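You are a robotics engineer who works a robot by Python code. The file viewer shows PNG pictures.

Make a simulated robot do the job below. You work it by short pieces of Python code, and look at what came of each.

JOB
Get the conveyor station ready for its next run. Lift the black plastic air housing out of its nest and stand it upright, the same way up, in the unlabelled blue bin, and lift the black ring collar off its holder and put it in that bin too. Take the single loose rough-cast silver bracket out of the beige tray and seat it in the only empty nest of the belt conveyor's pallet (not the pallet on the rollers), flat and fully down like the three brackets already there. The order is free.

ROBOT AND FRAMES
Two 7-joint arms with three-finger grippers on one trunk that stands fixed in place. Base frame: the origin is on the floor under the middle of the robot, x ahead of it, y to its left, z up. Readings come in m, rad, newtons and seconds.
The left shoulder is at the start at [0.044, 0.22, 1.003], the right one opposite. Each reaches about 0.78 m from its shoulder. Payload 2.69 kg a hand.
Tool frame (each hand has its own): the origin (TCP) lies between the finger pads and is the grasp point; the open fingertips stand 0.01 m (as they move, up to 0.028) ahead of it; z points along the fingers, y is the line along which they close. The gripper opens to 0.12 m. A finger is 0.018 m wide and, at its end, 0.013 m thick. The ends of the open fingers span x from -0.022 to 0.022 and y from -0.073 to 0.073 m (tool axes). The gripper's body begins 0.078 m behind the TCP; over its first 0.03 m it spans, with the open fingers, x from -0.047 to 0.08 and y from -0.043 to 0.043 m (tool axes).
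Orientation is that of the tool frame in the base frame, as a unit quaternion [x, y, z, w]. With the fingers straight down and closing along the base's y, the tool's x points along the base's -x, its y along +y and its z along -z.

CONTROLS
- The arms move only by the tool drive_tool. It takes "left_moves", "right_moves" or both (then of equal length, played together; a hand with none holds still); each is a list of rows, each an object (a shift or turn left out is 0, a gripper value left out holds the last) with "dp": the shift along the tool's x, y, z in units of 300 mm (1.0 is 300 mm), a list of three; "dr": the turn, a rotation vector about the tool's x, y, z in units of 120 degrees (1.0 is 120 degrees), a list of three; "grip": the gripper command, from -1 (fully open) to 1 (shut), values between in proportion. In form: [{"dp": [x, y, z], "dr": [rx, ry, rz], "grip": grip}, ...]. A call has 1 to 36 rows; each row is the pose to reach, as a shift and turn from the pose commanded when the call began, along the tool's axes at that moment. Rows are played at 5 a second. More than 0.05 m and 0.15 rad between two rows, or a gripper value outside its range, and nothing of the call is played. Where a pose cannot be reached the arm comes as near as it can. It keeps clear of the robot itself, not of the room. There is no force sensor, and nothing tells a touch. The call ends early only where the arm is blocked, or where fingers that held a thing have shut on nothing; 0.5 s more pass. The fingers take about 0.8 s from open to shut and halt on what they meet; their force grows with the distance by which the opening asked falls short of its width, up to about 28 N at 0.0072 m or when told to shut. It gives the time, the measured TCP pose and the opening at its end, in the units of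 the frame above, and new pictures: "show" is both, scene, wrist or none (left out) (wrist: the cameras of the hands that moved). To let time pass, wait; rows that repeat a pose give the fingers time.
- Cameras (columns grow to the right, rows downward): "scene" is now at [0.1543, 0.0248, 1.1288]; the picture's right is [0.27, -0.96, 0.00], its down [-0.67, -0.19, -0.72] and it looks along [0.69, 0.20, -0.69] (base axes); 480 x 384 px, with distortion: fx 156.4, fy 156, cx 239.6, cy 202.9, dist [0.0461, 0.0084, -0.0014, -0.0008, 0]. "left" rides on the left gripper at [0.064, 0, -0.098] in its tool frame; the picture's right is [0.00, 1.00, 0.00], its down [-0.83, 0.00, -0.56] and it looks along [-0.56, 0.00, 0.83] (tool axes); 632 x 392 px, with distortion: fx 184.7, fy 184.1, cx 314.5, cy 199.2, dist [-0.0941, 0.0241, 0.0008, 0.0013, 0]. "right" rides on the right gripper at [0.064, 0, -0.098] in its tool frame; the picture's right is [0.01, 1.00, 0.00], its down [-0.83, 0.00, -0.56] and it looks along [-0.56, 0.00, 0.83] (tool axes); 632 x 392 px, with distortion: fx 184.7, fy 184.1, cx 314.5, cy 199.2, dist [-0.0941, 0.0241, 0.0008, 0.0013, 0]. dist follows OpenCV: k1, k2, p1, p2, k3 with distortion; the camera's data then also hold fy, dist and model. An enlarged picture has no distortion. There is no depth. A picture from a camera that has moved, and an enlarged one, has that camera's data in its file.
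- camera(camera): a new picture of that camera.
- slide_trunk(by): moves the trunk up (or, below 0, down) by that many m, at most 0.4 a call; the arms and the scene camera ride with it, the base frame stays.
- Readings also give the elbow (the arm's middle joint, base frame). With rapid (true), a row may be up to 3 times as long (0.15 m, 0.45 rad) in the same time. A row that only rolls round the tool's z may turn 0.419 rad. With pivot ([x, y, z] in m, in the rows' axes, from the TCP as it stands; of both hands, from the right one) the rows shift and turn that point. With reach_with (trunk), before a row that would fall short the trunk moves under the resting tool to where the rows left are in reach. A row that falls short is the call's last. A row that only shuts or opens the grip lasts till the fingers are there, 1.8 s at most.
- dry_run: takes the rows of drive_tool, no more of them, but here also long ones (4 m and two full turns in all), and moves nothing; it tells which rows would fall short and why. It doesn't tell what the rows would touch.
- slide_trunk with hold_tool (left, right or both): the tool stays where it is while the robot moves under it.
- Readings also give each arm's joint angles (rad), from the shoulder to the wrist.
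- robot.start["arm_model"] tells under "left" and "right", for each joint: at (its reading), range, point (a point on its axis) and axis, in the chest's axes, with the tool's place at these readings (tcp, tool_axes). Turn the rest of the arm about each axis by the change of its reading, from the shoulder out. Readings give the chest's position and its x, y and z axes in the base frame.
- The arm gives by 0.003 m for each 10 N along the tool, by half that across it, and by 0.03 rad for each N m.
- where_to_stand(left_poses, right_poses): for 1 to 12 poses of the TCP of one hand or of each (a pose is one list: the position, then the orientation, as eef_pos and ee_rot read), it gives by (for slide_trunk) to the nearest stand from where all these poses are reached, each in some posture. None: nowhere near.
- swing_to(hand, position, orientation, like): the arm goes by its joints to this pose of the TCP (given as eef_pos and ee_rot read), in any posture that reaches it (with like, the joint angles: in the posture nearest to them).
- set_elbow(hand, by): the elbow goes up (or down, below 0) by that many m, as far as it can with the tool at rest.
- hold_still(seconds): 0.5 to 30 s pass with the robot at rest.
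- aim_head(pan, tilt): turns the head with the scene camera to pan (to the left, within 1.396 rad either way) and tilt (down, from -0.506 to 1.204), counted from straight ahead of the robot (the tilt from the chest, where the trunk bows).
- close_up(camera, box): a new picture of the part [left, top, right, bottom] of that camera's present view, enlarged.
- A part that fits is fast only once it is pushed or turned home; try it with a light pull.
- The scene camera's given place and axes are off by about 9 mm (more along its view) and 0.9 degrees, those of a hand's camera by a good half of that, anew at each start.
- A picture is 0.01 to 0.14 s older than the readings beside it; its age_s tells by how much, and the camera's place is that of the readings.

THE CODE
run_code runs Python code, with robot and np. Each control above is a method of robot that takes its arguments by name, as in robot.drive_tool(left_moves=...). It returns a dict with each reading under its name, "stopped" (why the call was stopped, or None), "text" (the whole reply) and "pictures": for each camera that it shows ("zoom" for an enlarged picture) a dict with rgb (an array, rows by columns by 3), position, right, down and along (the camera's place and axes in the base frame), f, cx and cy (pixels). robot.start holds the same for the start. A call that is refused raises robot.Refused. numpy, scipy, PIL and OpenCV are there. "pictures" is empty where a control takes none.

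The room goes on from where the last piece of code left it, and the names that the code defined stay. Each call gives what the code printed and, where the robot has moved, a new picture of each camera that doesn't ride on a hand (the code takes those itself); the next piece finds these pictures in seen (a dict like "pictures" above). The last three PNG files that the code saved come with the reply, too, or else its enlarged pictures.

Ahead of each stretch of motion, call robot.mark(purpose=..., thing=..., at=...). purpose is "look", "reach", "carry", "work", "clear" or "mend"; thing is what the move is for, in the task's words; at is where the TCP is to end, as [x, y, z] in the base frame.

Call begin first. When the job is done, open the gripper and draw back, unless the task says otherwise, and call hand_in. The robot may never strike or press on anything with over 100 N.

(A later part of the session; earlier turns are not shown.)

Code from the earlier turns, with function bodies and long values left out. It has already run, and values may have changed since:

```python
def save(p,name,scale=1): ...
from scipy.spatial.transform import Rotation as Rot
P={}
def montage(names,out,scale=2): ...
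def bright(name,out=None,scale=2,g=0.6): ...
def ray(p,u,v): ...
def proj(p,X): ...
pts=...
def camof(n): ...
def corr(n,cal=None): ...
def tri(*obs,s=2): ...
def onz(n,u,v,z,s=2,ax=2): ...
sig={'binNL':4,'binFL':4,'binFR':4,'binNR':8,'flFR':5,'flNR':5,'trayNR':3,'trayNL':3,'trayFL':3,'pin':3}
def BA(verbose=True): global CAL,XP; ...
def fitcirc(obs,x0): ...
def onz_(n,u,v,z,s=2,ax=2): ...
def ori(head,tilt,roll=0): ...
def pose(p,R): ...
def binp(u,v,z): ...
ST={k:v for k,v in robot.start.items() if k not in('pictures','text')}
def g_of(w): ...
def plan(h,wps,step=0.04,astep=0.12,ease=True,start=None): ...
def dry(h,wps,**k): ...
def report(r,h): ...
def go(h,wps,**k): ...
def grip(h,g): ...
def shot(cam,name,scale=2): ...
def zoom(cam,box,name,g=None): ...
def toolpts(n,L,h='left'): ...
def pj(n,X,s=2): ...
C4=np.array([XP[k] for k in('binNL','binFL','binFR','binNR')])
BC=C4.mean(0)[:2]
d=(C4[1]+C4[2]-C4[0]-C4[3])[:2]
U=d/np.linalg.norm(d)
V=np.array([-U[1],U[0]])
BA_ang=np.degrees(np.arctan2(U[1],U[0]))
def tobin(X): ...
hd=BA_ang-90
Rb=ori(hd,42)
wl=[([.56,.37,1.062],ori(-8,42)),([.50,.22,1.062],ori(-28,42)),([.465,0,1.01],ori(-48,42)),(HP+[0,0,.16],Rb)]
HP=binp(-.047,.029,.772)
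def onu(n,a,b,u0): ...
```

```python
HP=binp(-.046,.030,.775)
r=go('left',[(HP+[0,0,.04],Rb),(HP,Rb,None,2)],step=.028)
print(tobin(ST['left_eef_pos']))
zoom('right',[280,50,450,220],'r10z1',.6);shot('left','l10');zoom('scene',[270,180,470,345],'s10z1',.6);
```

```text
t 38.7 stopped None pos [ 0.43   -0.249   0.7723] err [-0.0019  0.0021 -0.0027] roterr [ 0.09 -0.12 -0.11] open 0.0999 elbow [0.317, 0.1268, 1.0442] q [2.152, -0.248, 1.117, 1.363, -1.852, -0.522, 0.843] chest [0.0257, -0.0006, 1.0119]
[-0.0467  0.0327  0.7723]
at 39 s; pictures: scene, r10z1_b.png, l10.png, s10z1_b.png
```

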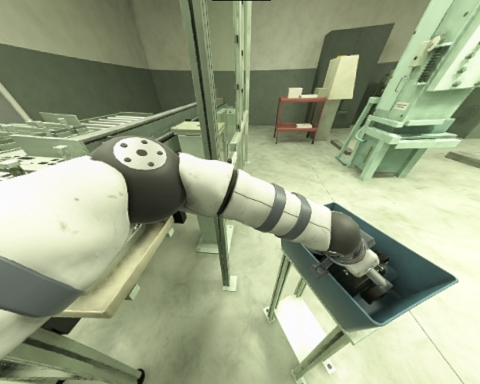

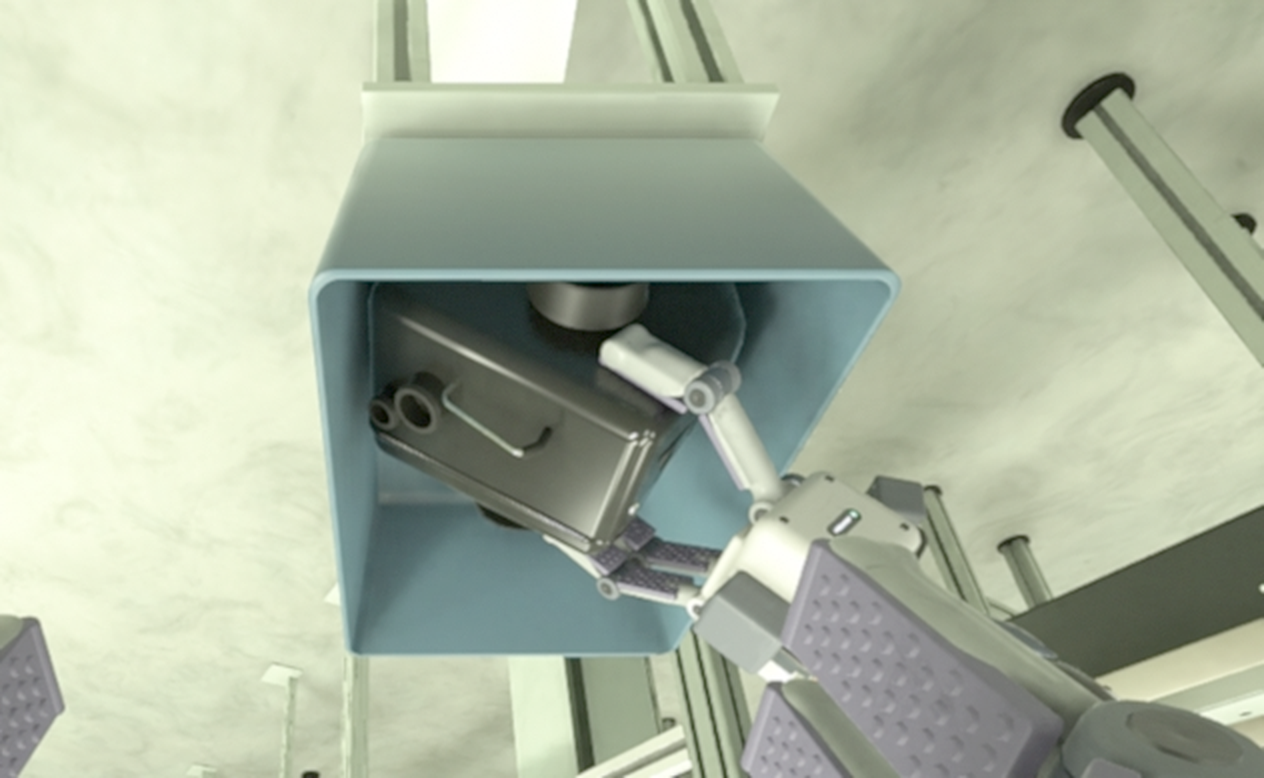

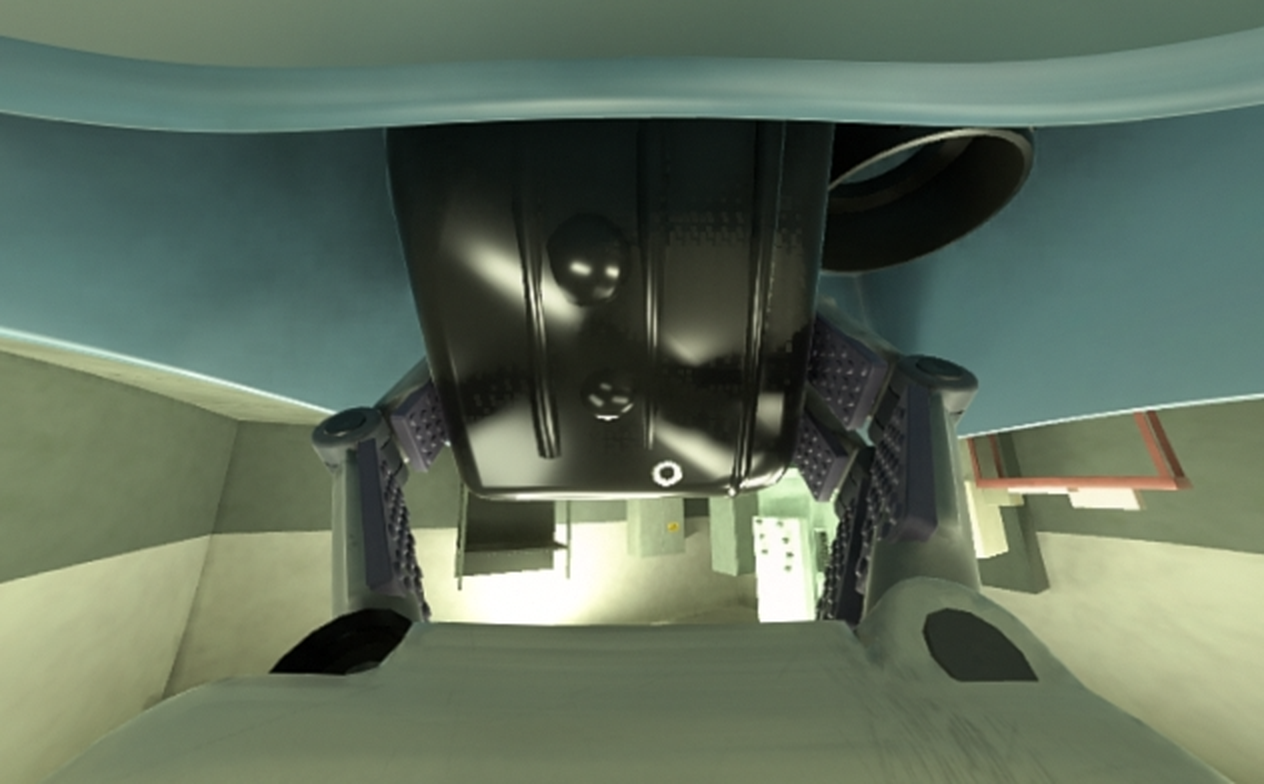

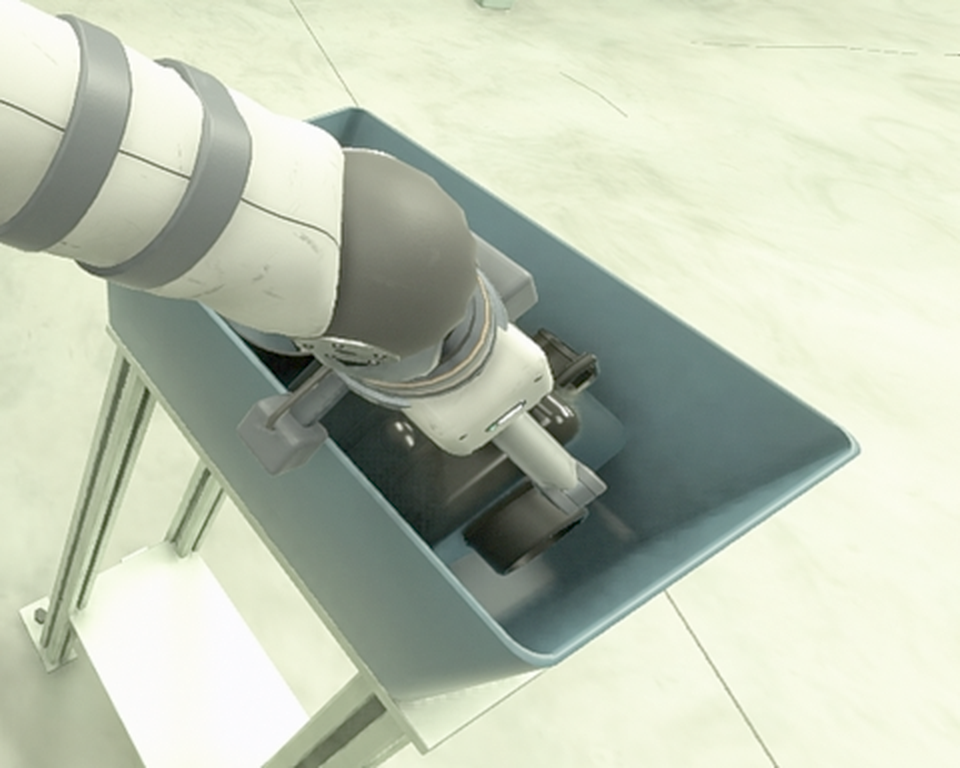

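```python
HP=binp(-.046,.028,.767)
r=go('left',[(HP,Rb)],step=.004)
print(tobin(ST['left_eef_pos']))
shot('left','l11');zoom('scene',[345,255,425,320],'s11z1',.5);
```

```text
t 39.7 stopped None pos [ 0.4317 -0.2506  0.7681] err [-0.0011  0.0022  0.0011] roterr [-0.08 -0.19 -0.18] open 0.0999 elbow [0.3171, 0.1223, 1.041] q [2.142, -0.253, 1.11, 1.354, -1.862, -0.513, 0.848] chest [0.0253, -0.0004, 1.012]
[-0.0459  0.0305  0.7681]
at 40 s; pictures: scene, l11.png, s11z1_b.png
```

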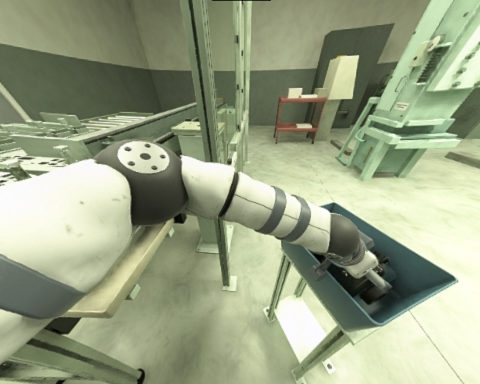

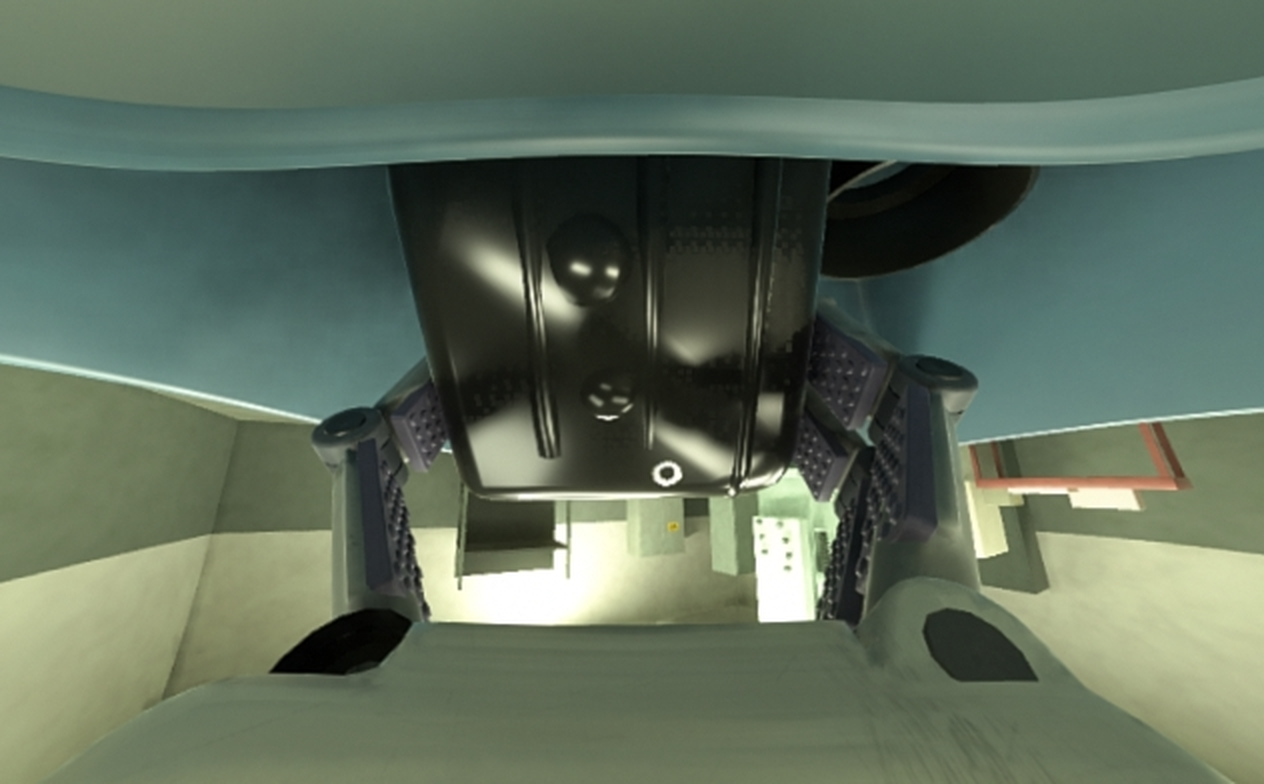

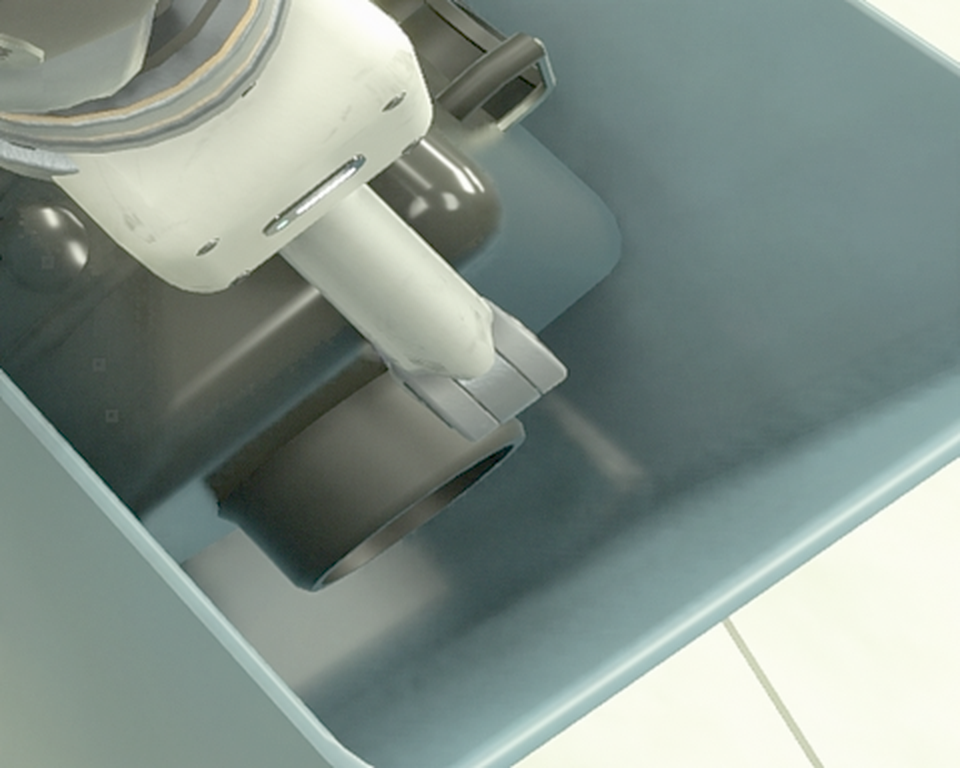

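```python
robot.mark(purpose='clear',thing='black plastic air housing',at=(HP-.1*Rb.apply([0,0,1])).tolist())
r=grip('left',-1)
shot('left','l12');zoom('right',[280,50,450,220],'r12z1',.6)
for z in(.9,.904,.908): print(z,onz('lz8',280,517,z),onz('lz8',1060,510,z))
zb=.902
a=onz('lz8',17,705,zb);print('div bottom',a,'top',onz('lz8',95,708,a[1],ax=1),onz('lz8',142,556,a[1],ax=1))
for z in (.925,.93,.935,.94):
    a,b,c=onz('lz7',258,409,z),onz('lz7',950,412,z),onz('lz7',618,331,z-.002)
    print(z,a,b,np.linalg.norm(a-b).round(4),c,onz('lz7',600,270,z-.002)[0],onz('lz7',600,523,z-.002)[0])
print(XP['brH1'],XP['brH2'],XP['brS'],np.linalg.norm(XP['brH1']-XP['brH2']))
for u,v in[(540,270),(690,270),(553,600),(679,600),(614,166),(645,688)]: print(onz('lz5',u,v,XP['brS'][2]))
a=onz('s1z2',500,366,XP['brS'][2]);print(a,onz('s1z2',500,396,a[1],ax=1))
```

```text
t 40.5 stopped None pos [ 0.4309 -0.2509  0.7653] err [-0.0019  0.0019 -0.0017] roterr [ 0.03 -0.21 -0.09] open 0.1195 elbow [0.3183, 0.1205, 1.0387] q [2.136, -0.258, 1.107, 1.347, -1.866, -0.511, 0.85] chest [0.0254, -0.0004, 1.0118]
0.9 [0.3052 0.5517 0.9   ] [0.3047 0.7186 0.9   ]
0.904 [0.3055 0.549  0.904 ] [0.305  0.7136 0.904 ]
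0.908 [0.3058 0.5462 0.908 ] [0.3052 0.7086 0.908 ]
div bottom [0.3393 0.506  0.902 ] top [0.3385 0.506  0.9326] [0.3133 0.506  0.9317]
0.925 [0.3805 0.5631 0.925 ] [0.382  0.7329 0.925 ] 0.1698 [0.364  0.6418 0.923 ] 0.3513 0.4093
0.93 [0.3795 0.5591 0.93  ] [0.381  0.7258 0.93  ] 0.1667 [0.3633 0.6365 0.928 ] 0.3508 0.4078
0.935 [0.3785 0.5552 0.935 ] [0.3799 0.7187 0.935 ] 0.1635 [0.3626 0.6311 0.933 ] 0.3503 0.4063
0.94 [0.3775 0.5512 0.94  ] [0.3789 0.7116 0.94  ] 0.1604 [0.3619 0.6257 0.938 ] 0.3499 0.4047
[0.31464999 0.34971148 0.80344359] [0.47995604 0.3479294  0.80388314] [0.39217046 0.36597492 0.80115552] 0.1653162418111495
[0.3307 0.3216 0.8012]
[0.331  0.3779 0.8012]
[0.4562 0.3208 0.8012]
[0.4565 0.3781 0.8012]
[0.3    0.3496 0.8012]
[0.4996 0.3632 0.8012]
[0.3903 0.3187 0.8012] [0.3956 0.3187 0.7828]
at 41 s; pictures: scene, l12.png, r12z1_b.png
```

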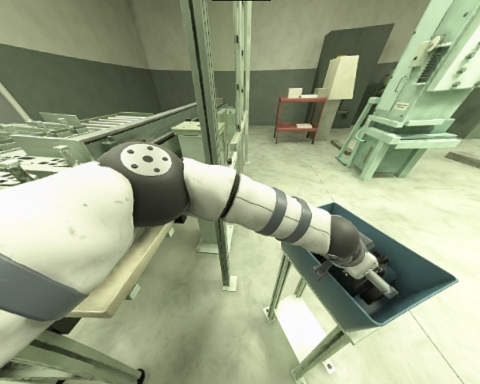

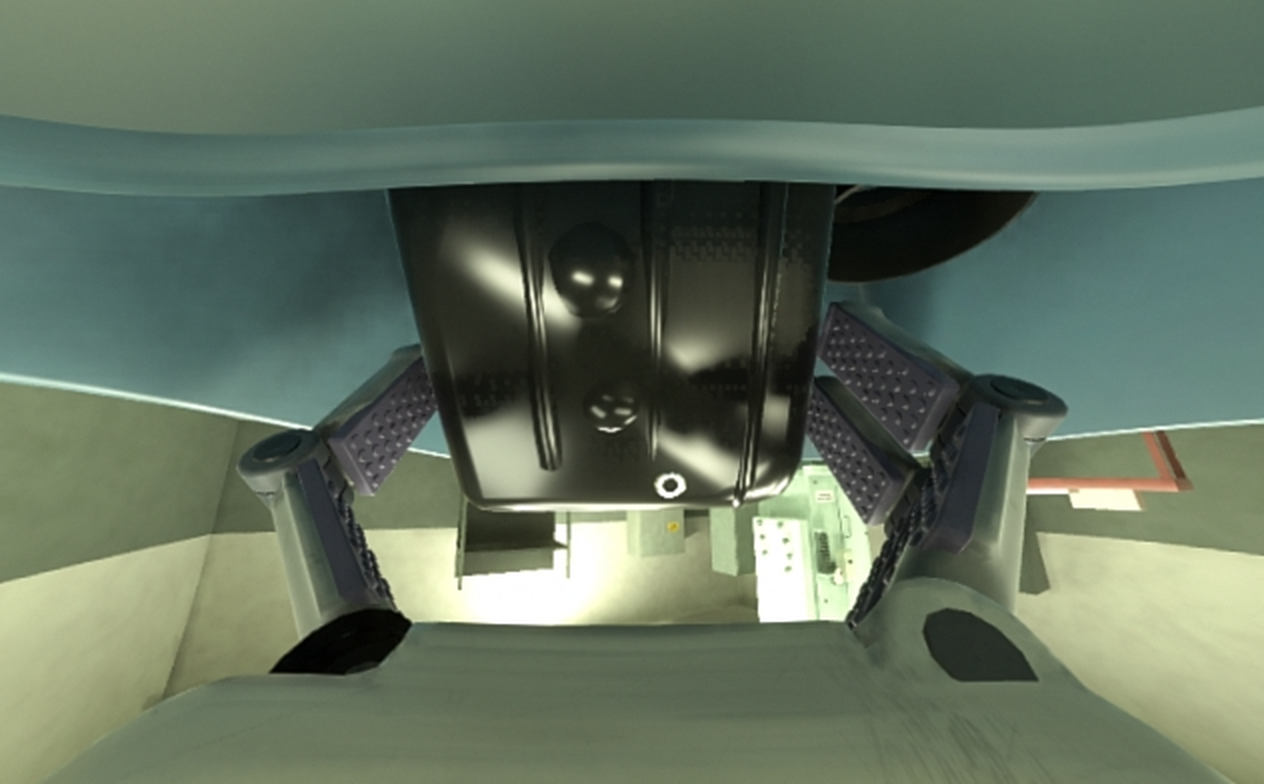

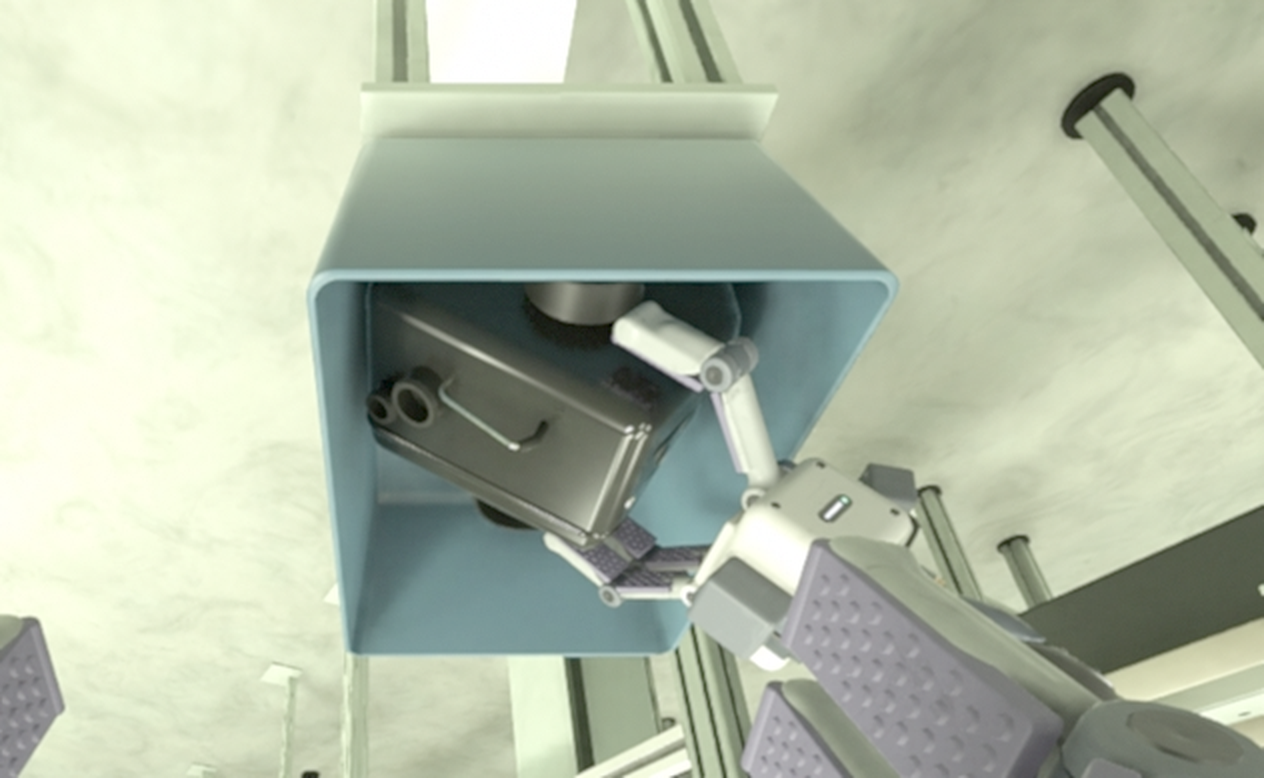

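```python
a=onz('lz8',408,321,.907);t=onz('lz8',500,288,a[1],ax=1);print('pin1',a,t,onz('lz8',510,252,t[2]),onz('lz8',488,326,t[2]))
a=onz('lz8',849,203,.902);print('thin',a,onz('lz8',1008,154,a[1],ax=1))
print('H1 dia',onz('lz5',596,217,.8034),onz('lz5',632,217,.8034),'S',onz('lz5',645,447,.801),onz('lz5',664,447,.801))
for z in(.965,.975): print('clamp head',onz('lz8',525,180,z),onz('lz8',655,180,z),onz('lz8',737,3,z))
BG=np.array([.397,.3495,.818]);Rg=ori(0,0)
zb_=Rb.apply([0,0,1])
wl=[(HP-.05*zb_+[0,0,.03],Rb),(HP-.10*zb_+[0,0,.08],ori(hd+3,40)),([.40,.05,.97],ori(-30,20)),([.39,.29,.955],ori(-3,2),g_of(.085)),(BG+[0,0,.065],Rg,g_of(.08))]
Y=dry('left',wl+[(BG,Rg)]);print(Y[:,:3].round(3))
for z in(.95,1.0,1.03,1.05): print(z,robot.where_to_stand(left_poses=[pose([.275,.64,z],ori(90,0))])['text'])
```

```text
pin1 [0.2758 0.5574 0.907 ] [0.2749 0.5574 0.9266] [0.2704 0.5564 0.9266] [0.2799 0.5582 0.9266]
thin [0.2589 0.6357 0.902 ] [0.2584 0.6357 0.9253]
H1 dia [0.3147 0.343  0.8034] [0.3148 0.356  0.8034] S [0.3922 0.3618 0.801 ] [0.3922 0.3697 0.801 ]
clamp head [0.2707 0.5246 0.965 ] [0.2708 0.5437 0.965 ] [0.2538 0.5437 0.965 ]
clamp head [0.2731 0.517  0.975 ] [0.2732 0.5353 0.975 ] [0.257  0.5352 0.975 ]
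22 rows
every row is in reach
[[ 0.429 -0.245  0.783]
 [ 0.422 -0.233  0.811]
 [ 0.414 -0.219  0.849]
 [ 0.405 -0.208  0.892]
 [ 0.401 -0.194  0.922]
 [ 0.401 -0.169  0.935]
 [ 0.401 -0.135  0.947]
 [ 0.401 -0.093  0.956]
 [ 0.4   -0.048  0.963]
 [ 0.4   -0.002  0.968]
 [ 0.4    0.041  0.97 ]
 [ 0.399  0.082  0.97 ]
 [ 0.398  0.124  0.969]
 [ 0.395  0.167  0.967]
 [ 0.393  0.208  0.964]
 [ 0.391  0.247  0.961]
 [ 0.39   0.282  0.956]
 [ 0.392  0.314  0.942]
 [ 0.396  0.343  0.906]
 [ 0.397  0.35   0.869]
 [ 0.397  0.35   0.837]
 [ 0.397  0.35   0.818]]
0.95 by: 0.0
1.0 by: 0.0
1.03 by: None
1.05 by: None
at 41 s; pictures: scene
```

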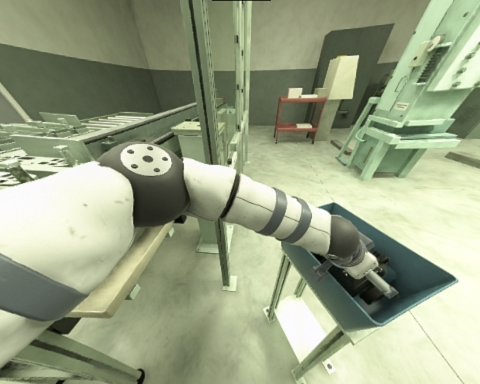

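```python
rows,end,g,Y=plan('left',wl)
robot.mark(purpose='clear',thing='black plastic air housing',at=list(map(float,wl[1][0])))
r=go('left',wl[:2])
robot.mark(purpose='reach',thing='loose rough-cast silver bracket',at=BG.tolist())
r=go('left',wl[2:])
shot('left','l13');zoom('left',[215,0,415,280],'l13z1',1.0);zoom('right',[280,50,450,220],'r13z1',.6);
```

```text
t 42.2 stopped None pos [ 0.4019 -0.1928  0.9198] err [ 0.0008  0.0011 -0.0015] roterr [-0.14 -0.2  -0.07] open 0.1195 elbow [0.2998, 0.193, 1.1462] q [2.494, -0.003, 1.332, 1.684, -1.555, -0.74, 0.801] chest [0.0243, 0.001, 1.0126]
t 46.0 stopped None pos [0.3976 0.3506 0.8826] err [ 0.0006  0.0011 -0.0004] roterr [-0.11  0.11 -0.34] open 0.0815 elbow [0.1584, 0.48, 1.0694] q [2.569, 1.178, 1.161, 1.815, -1.319, -1.667, 0.597] chest [0.0251, 0.0005, 1.0104]
at 46 s; pictures: scene, l13.png, l13z1_b.png, r13z1_b.png
```

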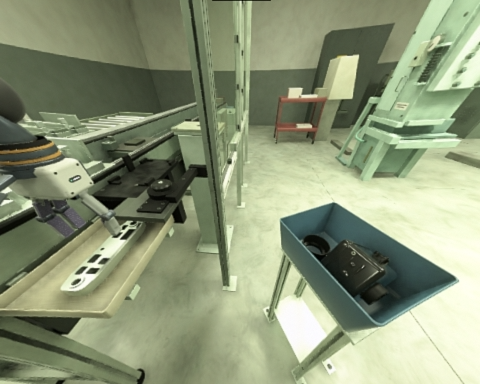

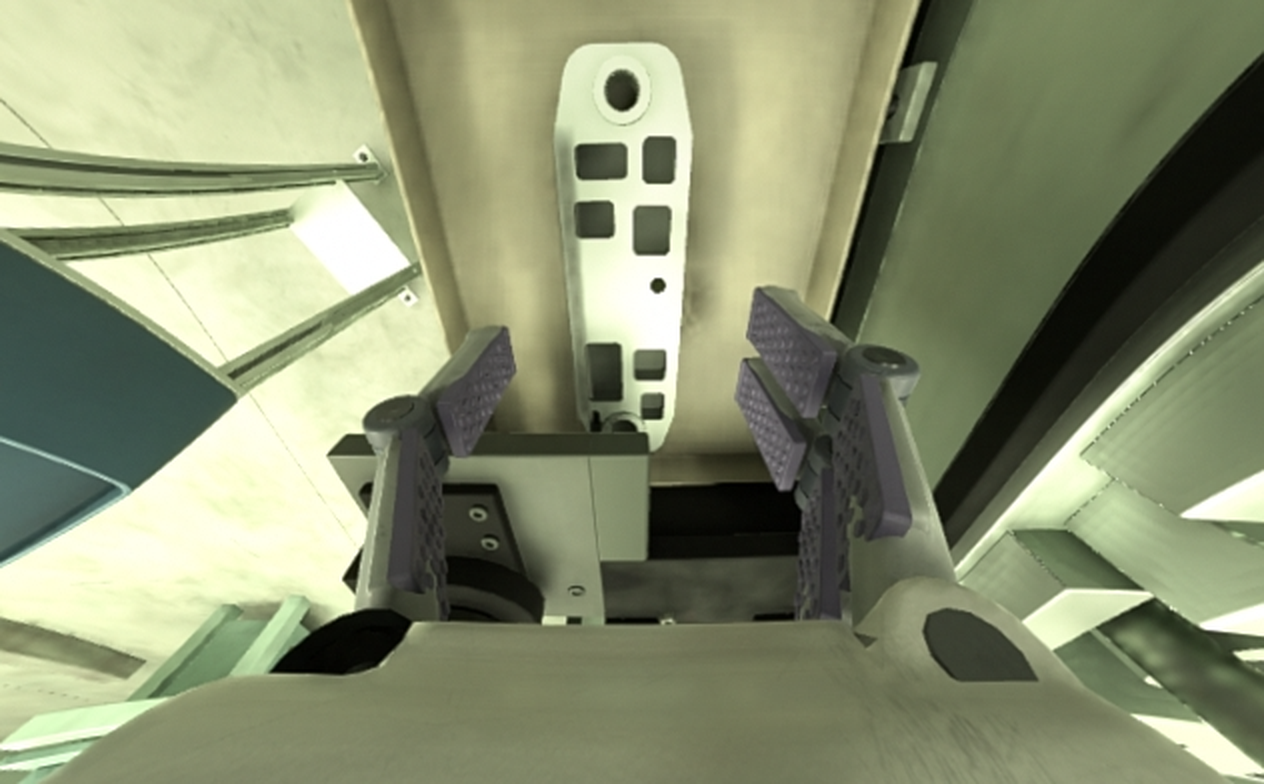

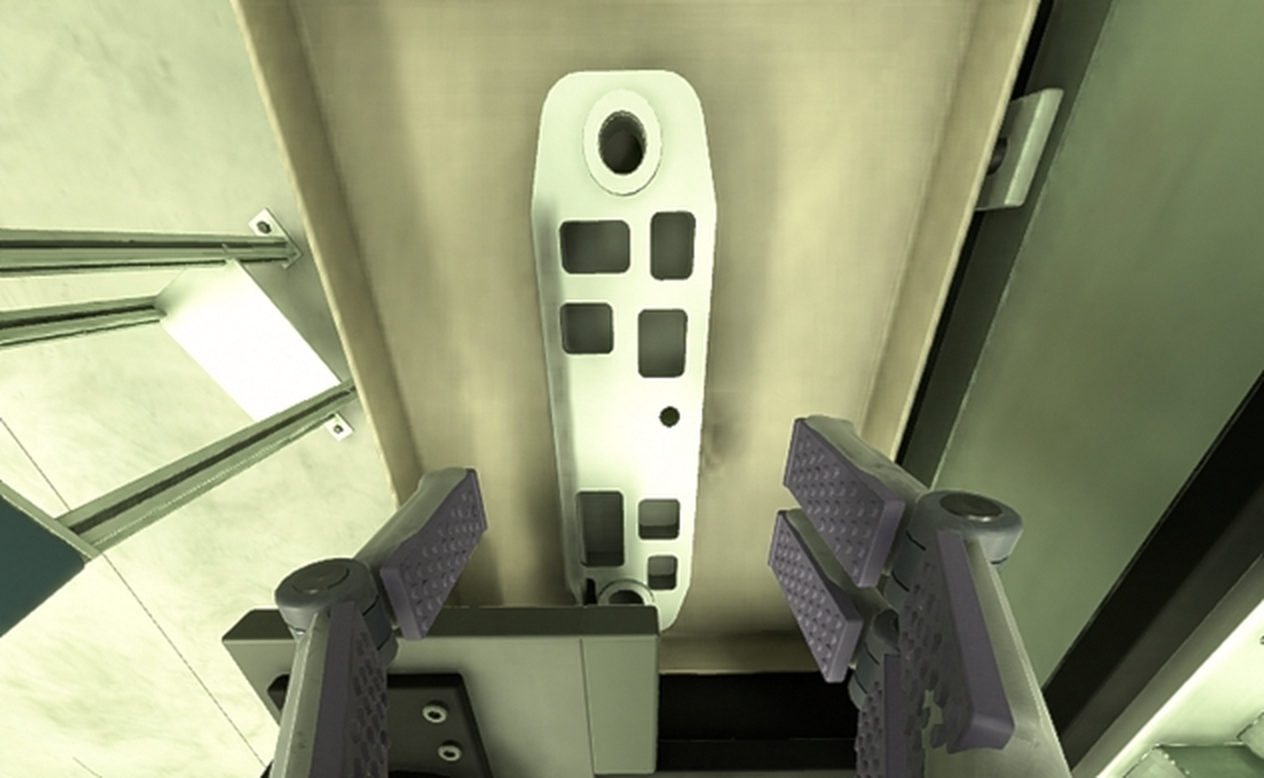

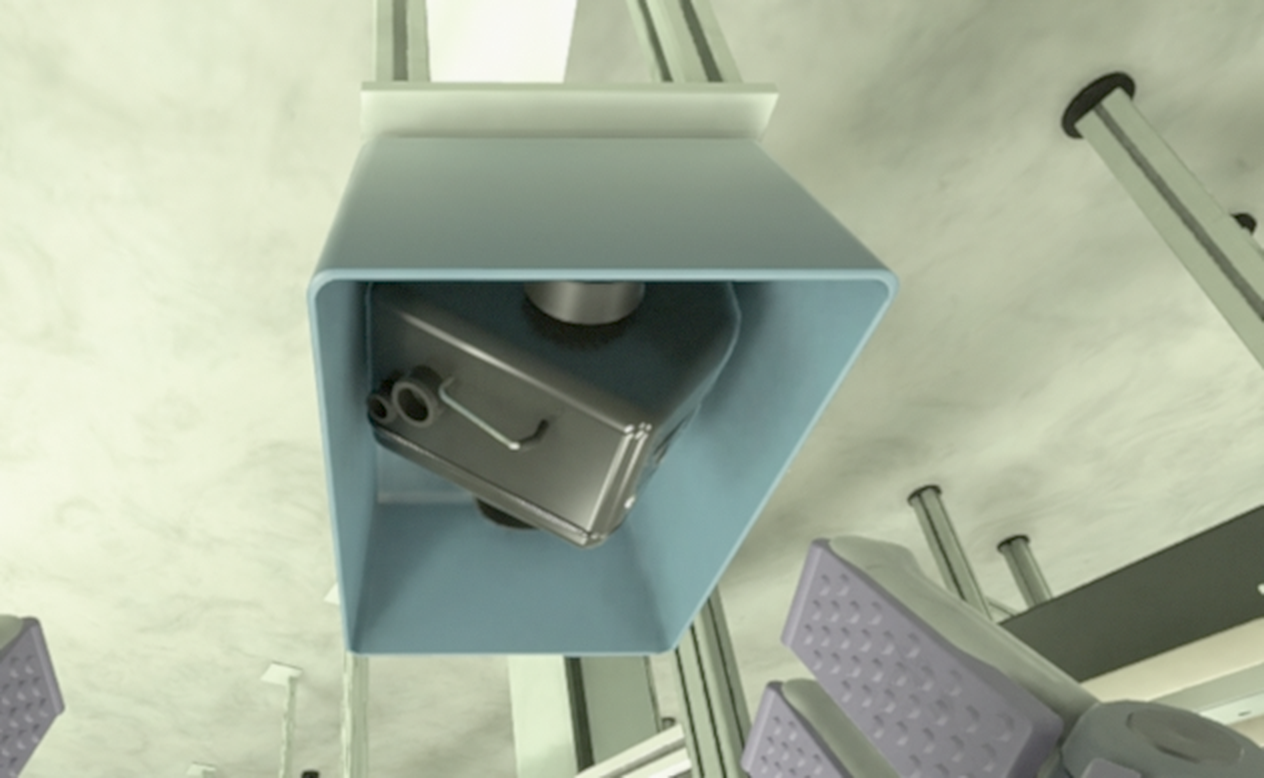

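```python
pts['brH1']+=[('l13z1',622,143)];pts['brS']+=[('l13z1',669,416)];pts['scrB']+=[('l13z1',434,714)];pts['scrD']+=[('l13z1',450,752)];pts['boltfl']+=[('l13z1',338,429),('lz5',249,490)]
pts['boltfl2']=[('l13z1',263,227),('lz6',954,146),('lz5',63,236)]
pts['plateNL']+=[('l13z1',658,636)];pts['plateNR']+=[('l13z1',223,640)]
extra=[lambda X:[(X['boltfl'][2]-0.012)/0.006,(X['boltfl'][2]-X['boltfl2'][2])/.001]]
BA(False)
for k in('brH1','brH2','brS','plateNL','plateNR'):print(k,tri(*pts[k]))
def totool(n,X,h='left'):
    s=P[n]['state'];return Rot.from_quat(s[h+'_ee_rot']).inv().apply(np.array(X)-s[h+'_eef_pos'])
def ontool(n,u,v,val,ax):
    o,d=ray(corr(n),(u+.5)/2-.5,(v+.5)/2-.5);o2=totool(n,o);d2=totool(n,o+d)-o2
    return (o2+d2*(val-o2[ax])/d2[ax]).round(4)
for (u,v),x in zip([(475,470),(488,527),(797,419),(783,481),(780,512),(768,562)],[.009,-.009,.022,.004,-.004,-.022]):
    print(ontool('l13z1',u,v,x,0),ontool('l13z1',u,v,.04075*np.sign(u-630),1))
print('plate underside',onz('l13z1',656,606,XP['plateNL'][0],ax=0))
print('r1 clamp',onz('r1',1110,410,.53,ax=1),onz('r1',1260,330,.5,ax=1))
zoom('scene',[10,170,160,305],'s13z1',1.0)
```

```text
cost 155.4540392211825 278
[[ 0.0033  0.002   0.0198  0.0012 -0.0009  0.0059]
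 [ 0.0004  0.0027  0.006  -0.0071  0.003   0.0013]
 [-0.0045 -0.0032 -0.0042 -0.0059  0.0031  0.0065]]
[[0.0006 0.0008 0.0005 0.0013 0.0012 0.0009]
 [0.0012 0.0007 0.0006 0.0011 0.001  0.001 ]
 [0.0008 0.0009 0.0009 0.002  0.002  0.0019]]
brH1 (array([0.3151, 0.3504, 0.802 ]), [0.0003, 0.0, 0.0005, 0.0004])
brH2 (array([0.4808, 0.3487, 0.8027]), [0.0001, 0.0001])
brS (array([0.3924, 0.3663, 0.8002]), [0.0002, 0.0002, 0.0003, 0.0002, 0.0001])
plateNL (array([0.4419, 0.3595, 0.8663]), [0.0005, 0.0001, 0.0006, 0.0005])
plateNR (array([0.4423, 0.221 , 0.8661]), [0.0003, 0.0006, 0.0001, 0.0004, 0.0001])
[ 0.009  -0.0401  0.0234] [ 0.0082 -0.0408  0.0253]
[-0.009  -0.04    0.0243] [-0.0102 -0.0408  0.0263]
[0.022  0.0433 0.0237] [0.0242 0.0408 0.0165]
[0.004  0.0436 0.0262] [0.0077 0.0408 0.018 ]
[-0.004   0.0433  0.0231] [-0.0001  0.0408  0.0158]
[-0.022   0.0431  0.0246] [-0.0174  0.0408  0.0177]
plate underside [0.4417 0.36   0.8518]
r1 clamp [0.2615 0.53   0.9716] [0.2235 0.5    0.9203]
at 46 s; pictures: s13z1_b.png
```

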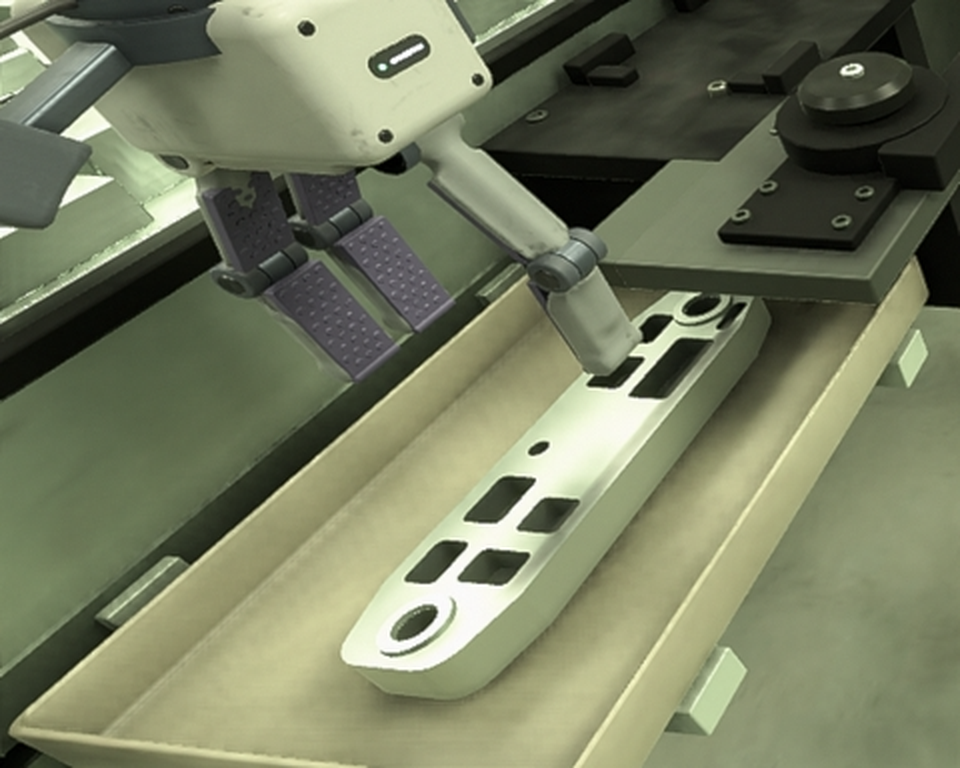

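```python
pts['boltfl']=[o for o in pts['boltfl'] if o[0]!='l13z1']
pts['boltfl3']=[('l13z1',338,429),('lz6',1031,404),('lz5',155,550)]
pts['brH1']+=[('s13z1',415,623)];pts['brS']+=[('s13z1',539,448)];pts['brH2']+=[('s13z1',702,306)]
pts['scrA']+=[('s13z1',841,220)];pts['scrB']+=[('s13z1',741,215)];pts['scrC']+=[('s13z1',865,191)];pts['scrD']+=[('s13z1',768,186)];pts['post']+=[('s13z1',852,68)]
pts['f1']=[('l13z1',797,419),('s13z1',355,381)];pts['f2']=[('l13z1',783,481),('s13z1',400,350)];pts['f3']=[('l13z1',780,512),('s13z1',417,333)];pts['f4']=[('l13z1',768,562),('s13z1',456,305)]
for k in('f1','f2','f3','f4'):sig[k]=2.5
BA(False)
for k in('brH1','brH2','brS','plateNL','plateNR'):print(k,tri(*pts[k]))
for k in('f1','f2','f3','f4'):print(totool('l13z1',XP[k]).round(4))
for (u,v),x in zip([(475,470),(488,527),(797,419),(783,481),(780,512),(768,562)],[.009,-.009,.022,.004,-.004,-.022]):
    print(ontool('l13z1',u,v,x,0))
z=XP['brS'][2]
for u,v in[(532,215),(717,215),(565,585),(692,585)]: print(onz('l13z1',u,v,z))
zoom('scene',[55,225,135,298],'s13z2',1.4);zoom('left',[265,100,365,190],'l13z2',1.6);
```

```text
cost 38.339362667318184 314
[[ 0.0034  0.0018  0.0197  0.0009 -0.0007  0.0062]
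 [ 0.0001  0.0027  0.0059 -0.0074  0.003   0.0012]
 [-0.0046 -0.0031 -0.0044 -0.0054  0.0029  0.0067]]
[[0.0005 0.0008 0.0004 0.0012 0.0012 0.0009]
 [0.0011 0.0006 0.0006 0.0011 0.001  0.001 ]
 [0.0007 0.0008 0.0009 0.002  0.002  0.0019]]
brH1 (array([0.3151, 0.3501, 0.8022]), [0.0003, 0.0, 0.0005, 0.0004, 0.0001])
brH2 (array([0.4802, 0.348 , 0.8029]), [0.0002, 0.0004, 0.0005])
brS (array([0.3924, 0.366 , 0.8004]), [0.0002, 0.0002, 0.0002, 0.0002, 0.0001, 0.0])
plateNL (array([0.4419, 0.3592, 0.8664]), [0.0005, 0.0001, 0.0006, 0.0005])
plateNR (array([0.4423, 0.2207, 0.8662]), [0.0002, 0.0006, 0.0001, 0.0004, 0.0001])
[0.0232 0.042  0.0207]
[0.0055 0.0422 0.023 ]
[-0.0033  0.0427  0.0222]
[-0.0209  0.0424  0.0234]
[ 0.009  -0.0404  0.0234]
[-0.009  -0.0404  0.0243]
[0.022  0.043  0.0238]
[0.004  0.0433 0.0263]
[-0.004   0.043   0.0231]
[-0.022   0.0429  0.0246]
[0.3314 0.3225 0.8004]
[0.3319 0.3784 0.8004]
[0.4708 0.3198 0.8004]
[0.4715 0.3793 0.8004]
at 46 s; pictures: s13z2_b.png, l13z2_b.png
```

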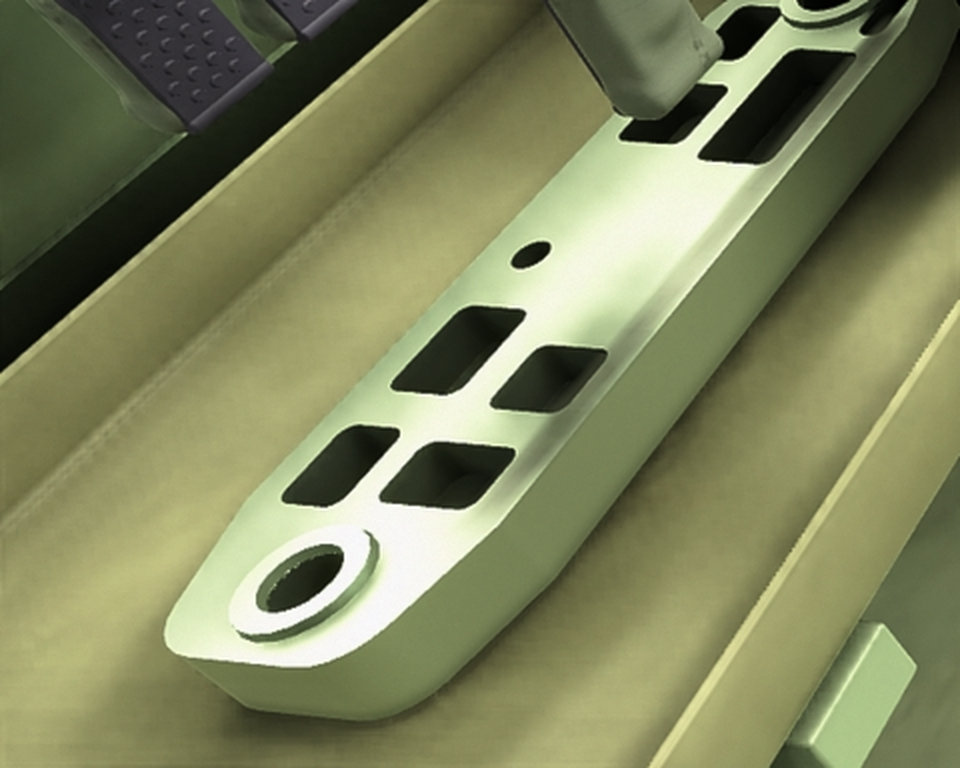

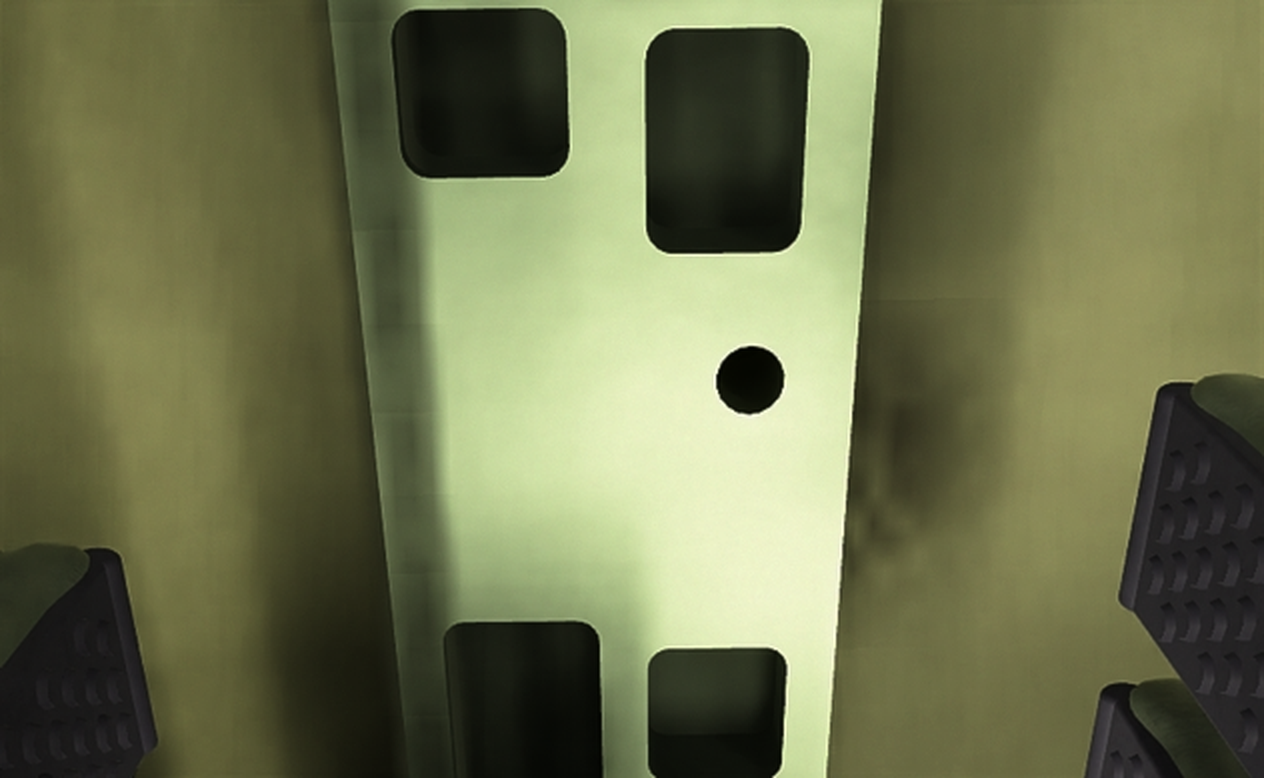

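```python
a=onz('s13z2',500,525,.8004);print(a,onz('s13z2',553,580,a[1],ax=1))
BG=np.array([.3975,.3488,.8178]);Rg=ori(0.4,0)
r=go('left',[(BG,Rg,g_of(.074))],step=.022)
zoom('left',[195,0,435,260],'l14z1',1.2)
r=grip('left',1)
zoom('left',[195,0,435,260],'l15z1',1.2);zoom('scene',[45,205,155,300],'s15z1',1.0);
```

```text
[0.3299 0.3212 0.8004] [0.3298 0.3212 0.7789]
t 47.4 stopped None pos [0.3958 0.3498 0.8182] err [-0.0017  0.001   0.0004] roterr [-0.    0.11 -0.29] open 0.0756 elbow [0.1626, 0.4825, 1.0508] q [2.471, 1.204, 1.075, 1.876, -1.412, -1.501, 0.627] chest [0.0251, 0.0003, 1.0104]
t 48.6 stopped None pos [0.3958 0.3498 0.8181] err [-0.0017  0.001   0.0003] roterr [ 0.    0.   -0.29] open 0.056 elbow [0.1626, 0.4825, 1.0508] q [2.471, 1.204, 1.075, 1.876, -1.412, -1.501, 0.627] chest [0.0251, 0.0003, 1.0104]
at 49 s; pictures: scene, l14z1_b.png, l15z1_b.png, s15z1_b.png
```

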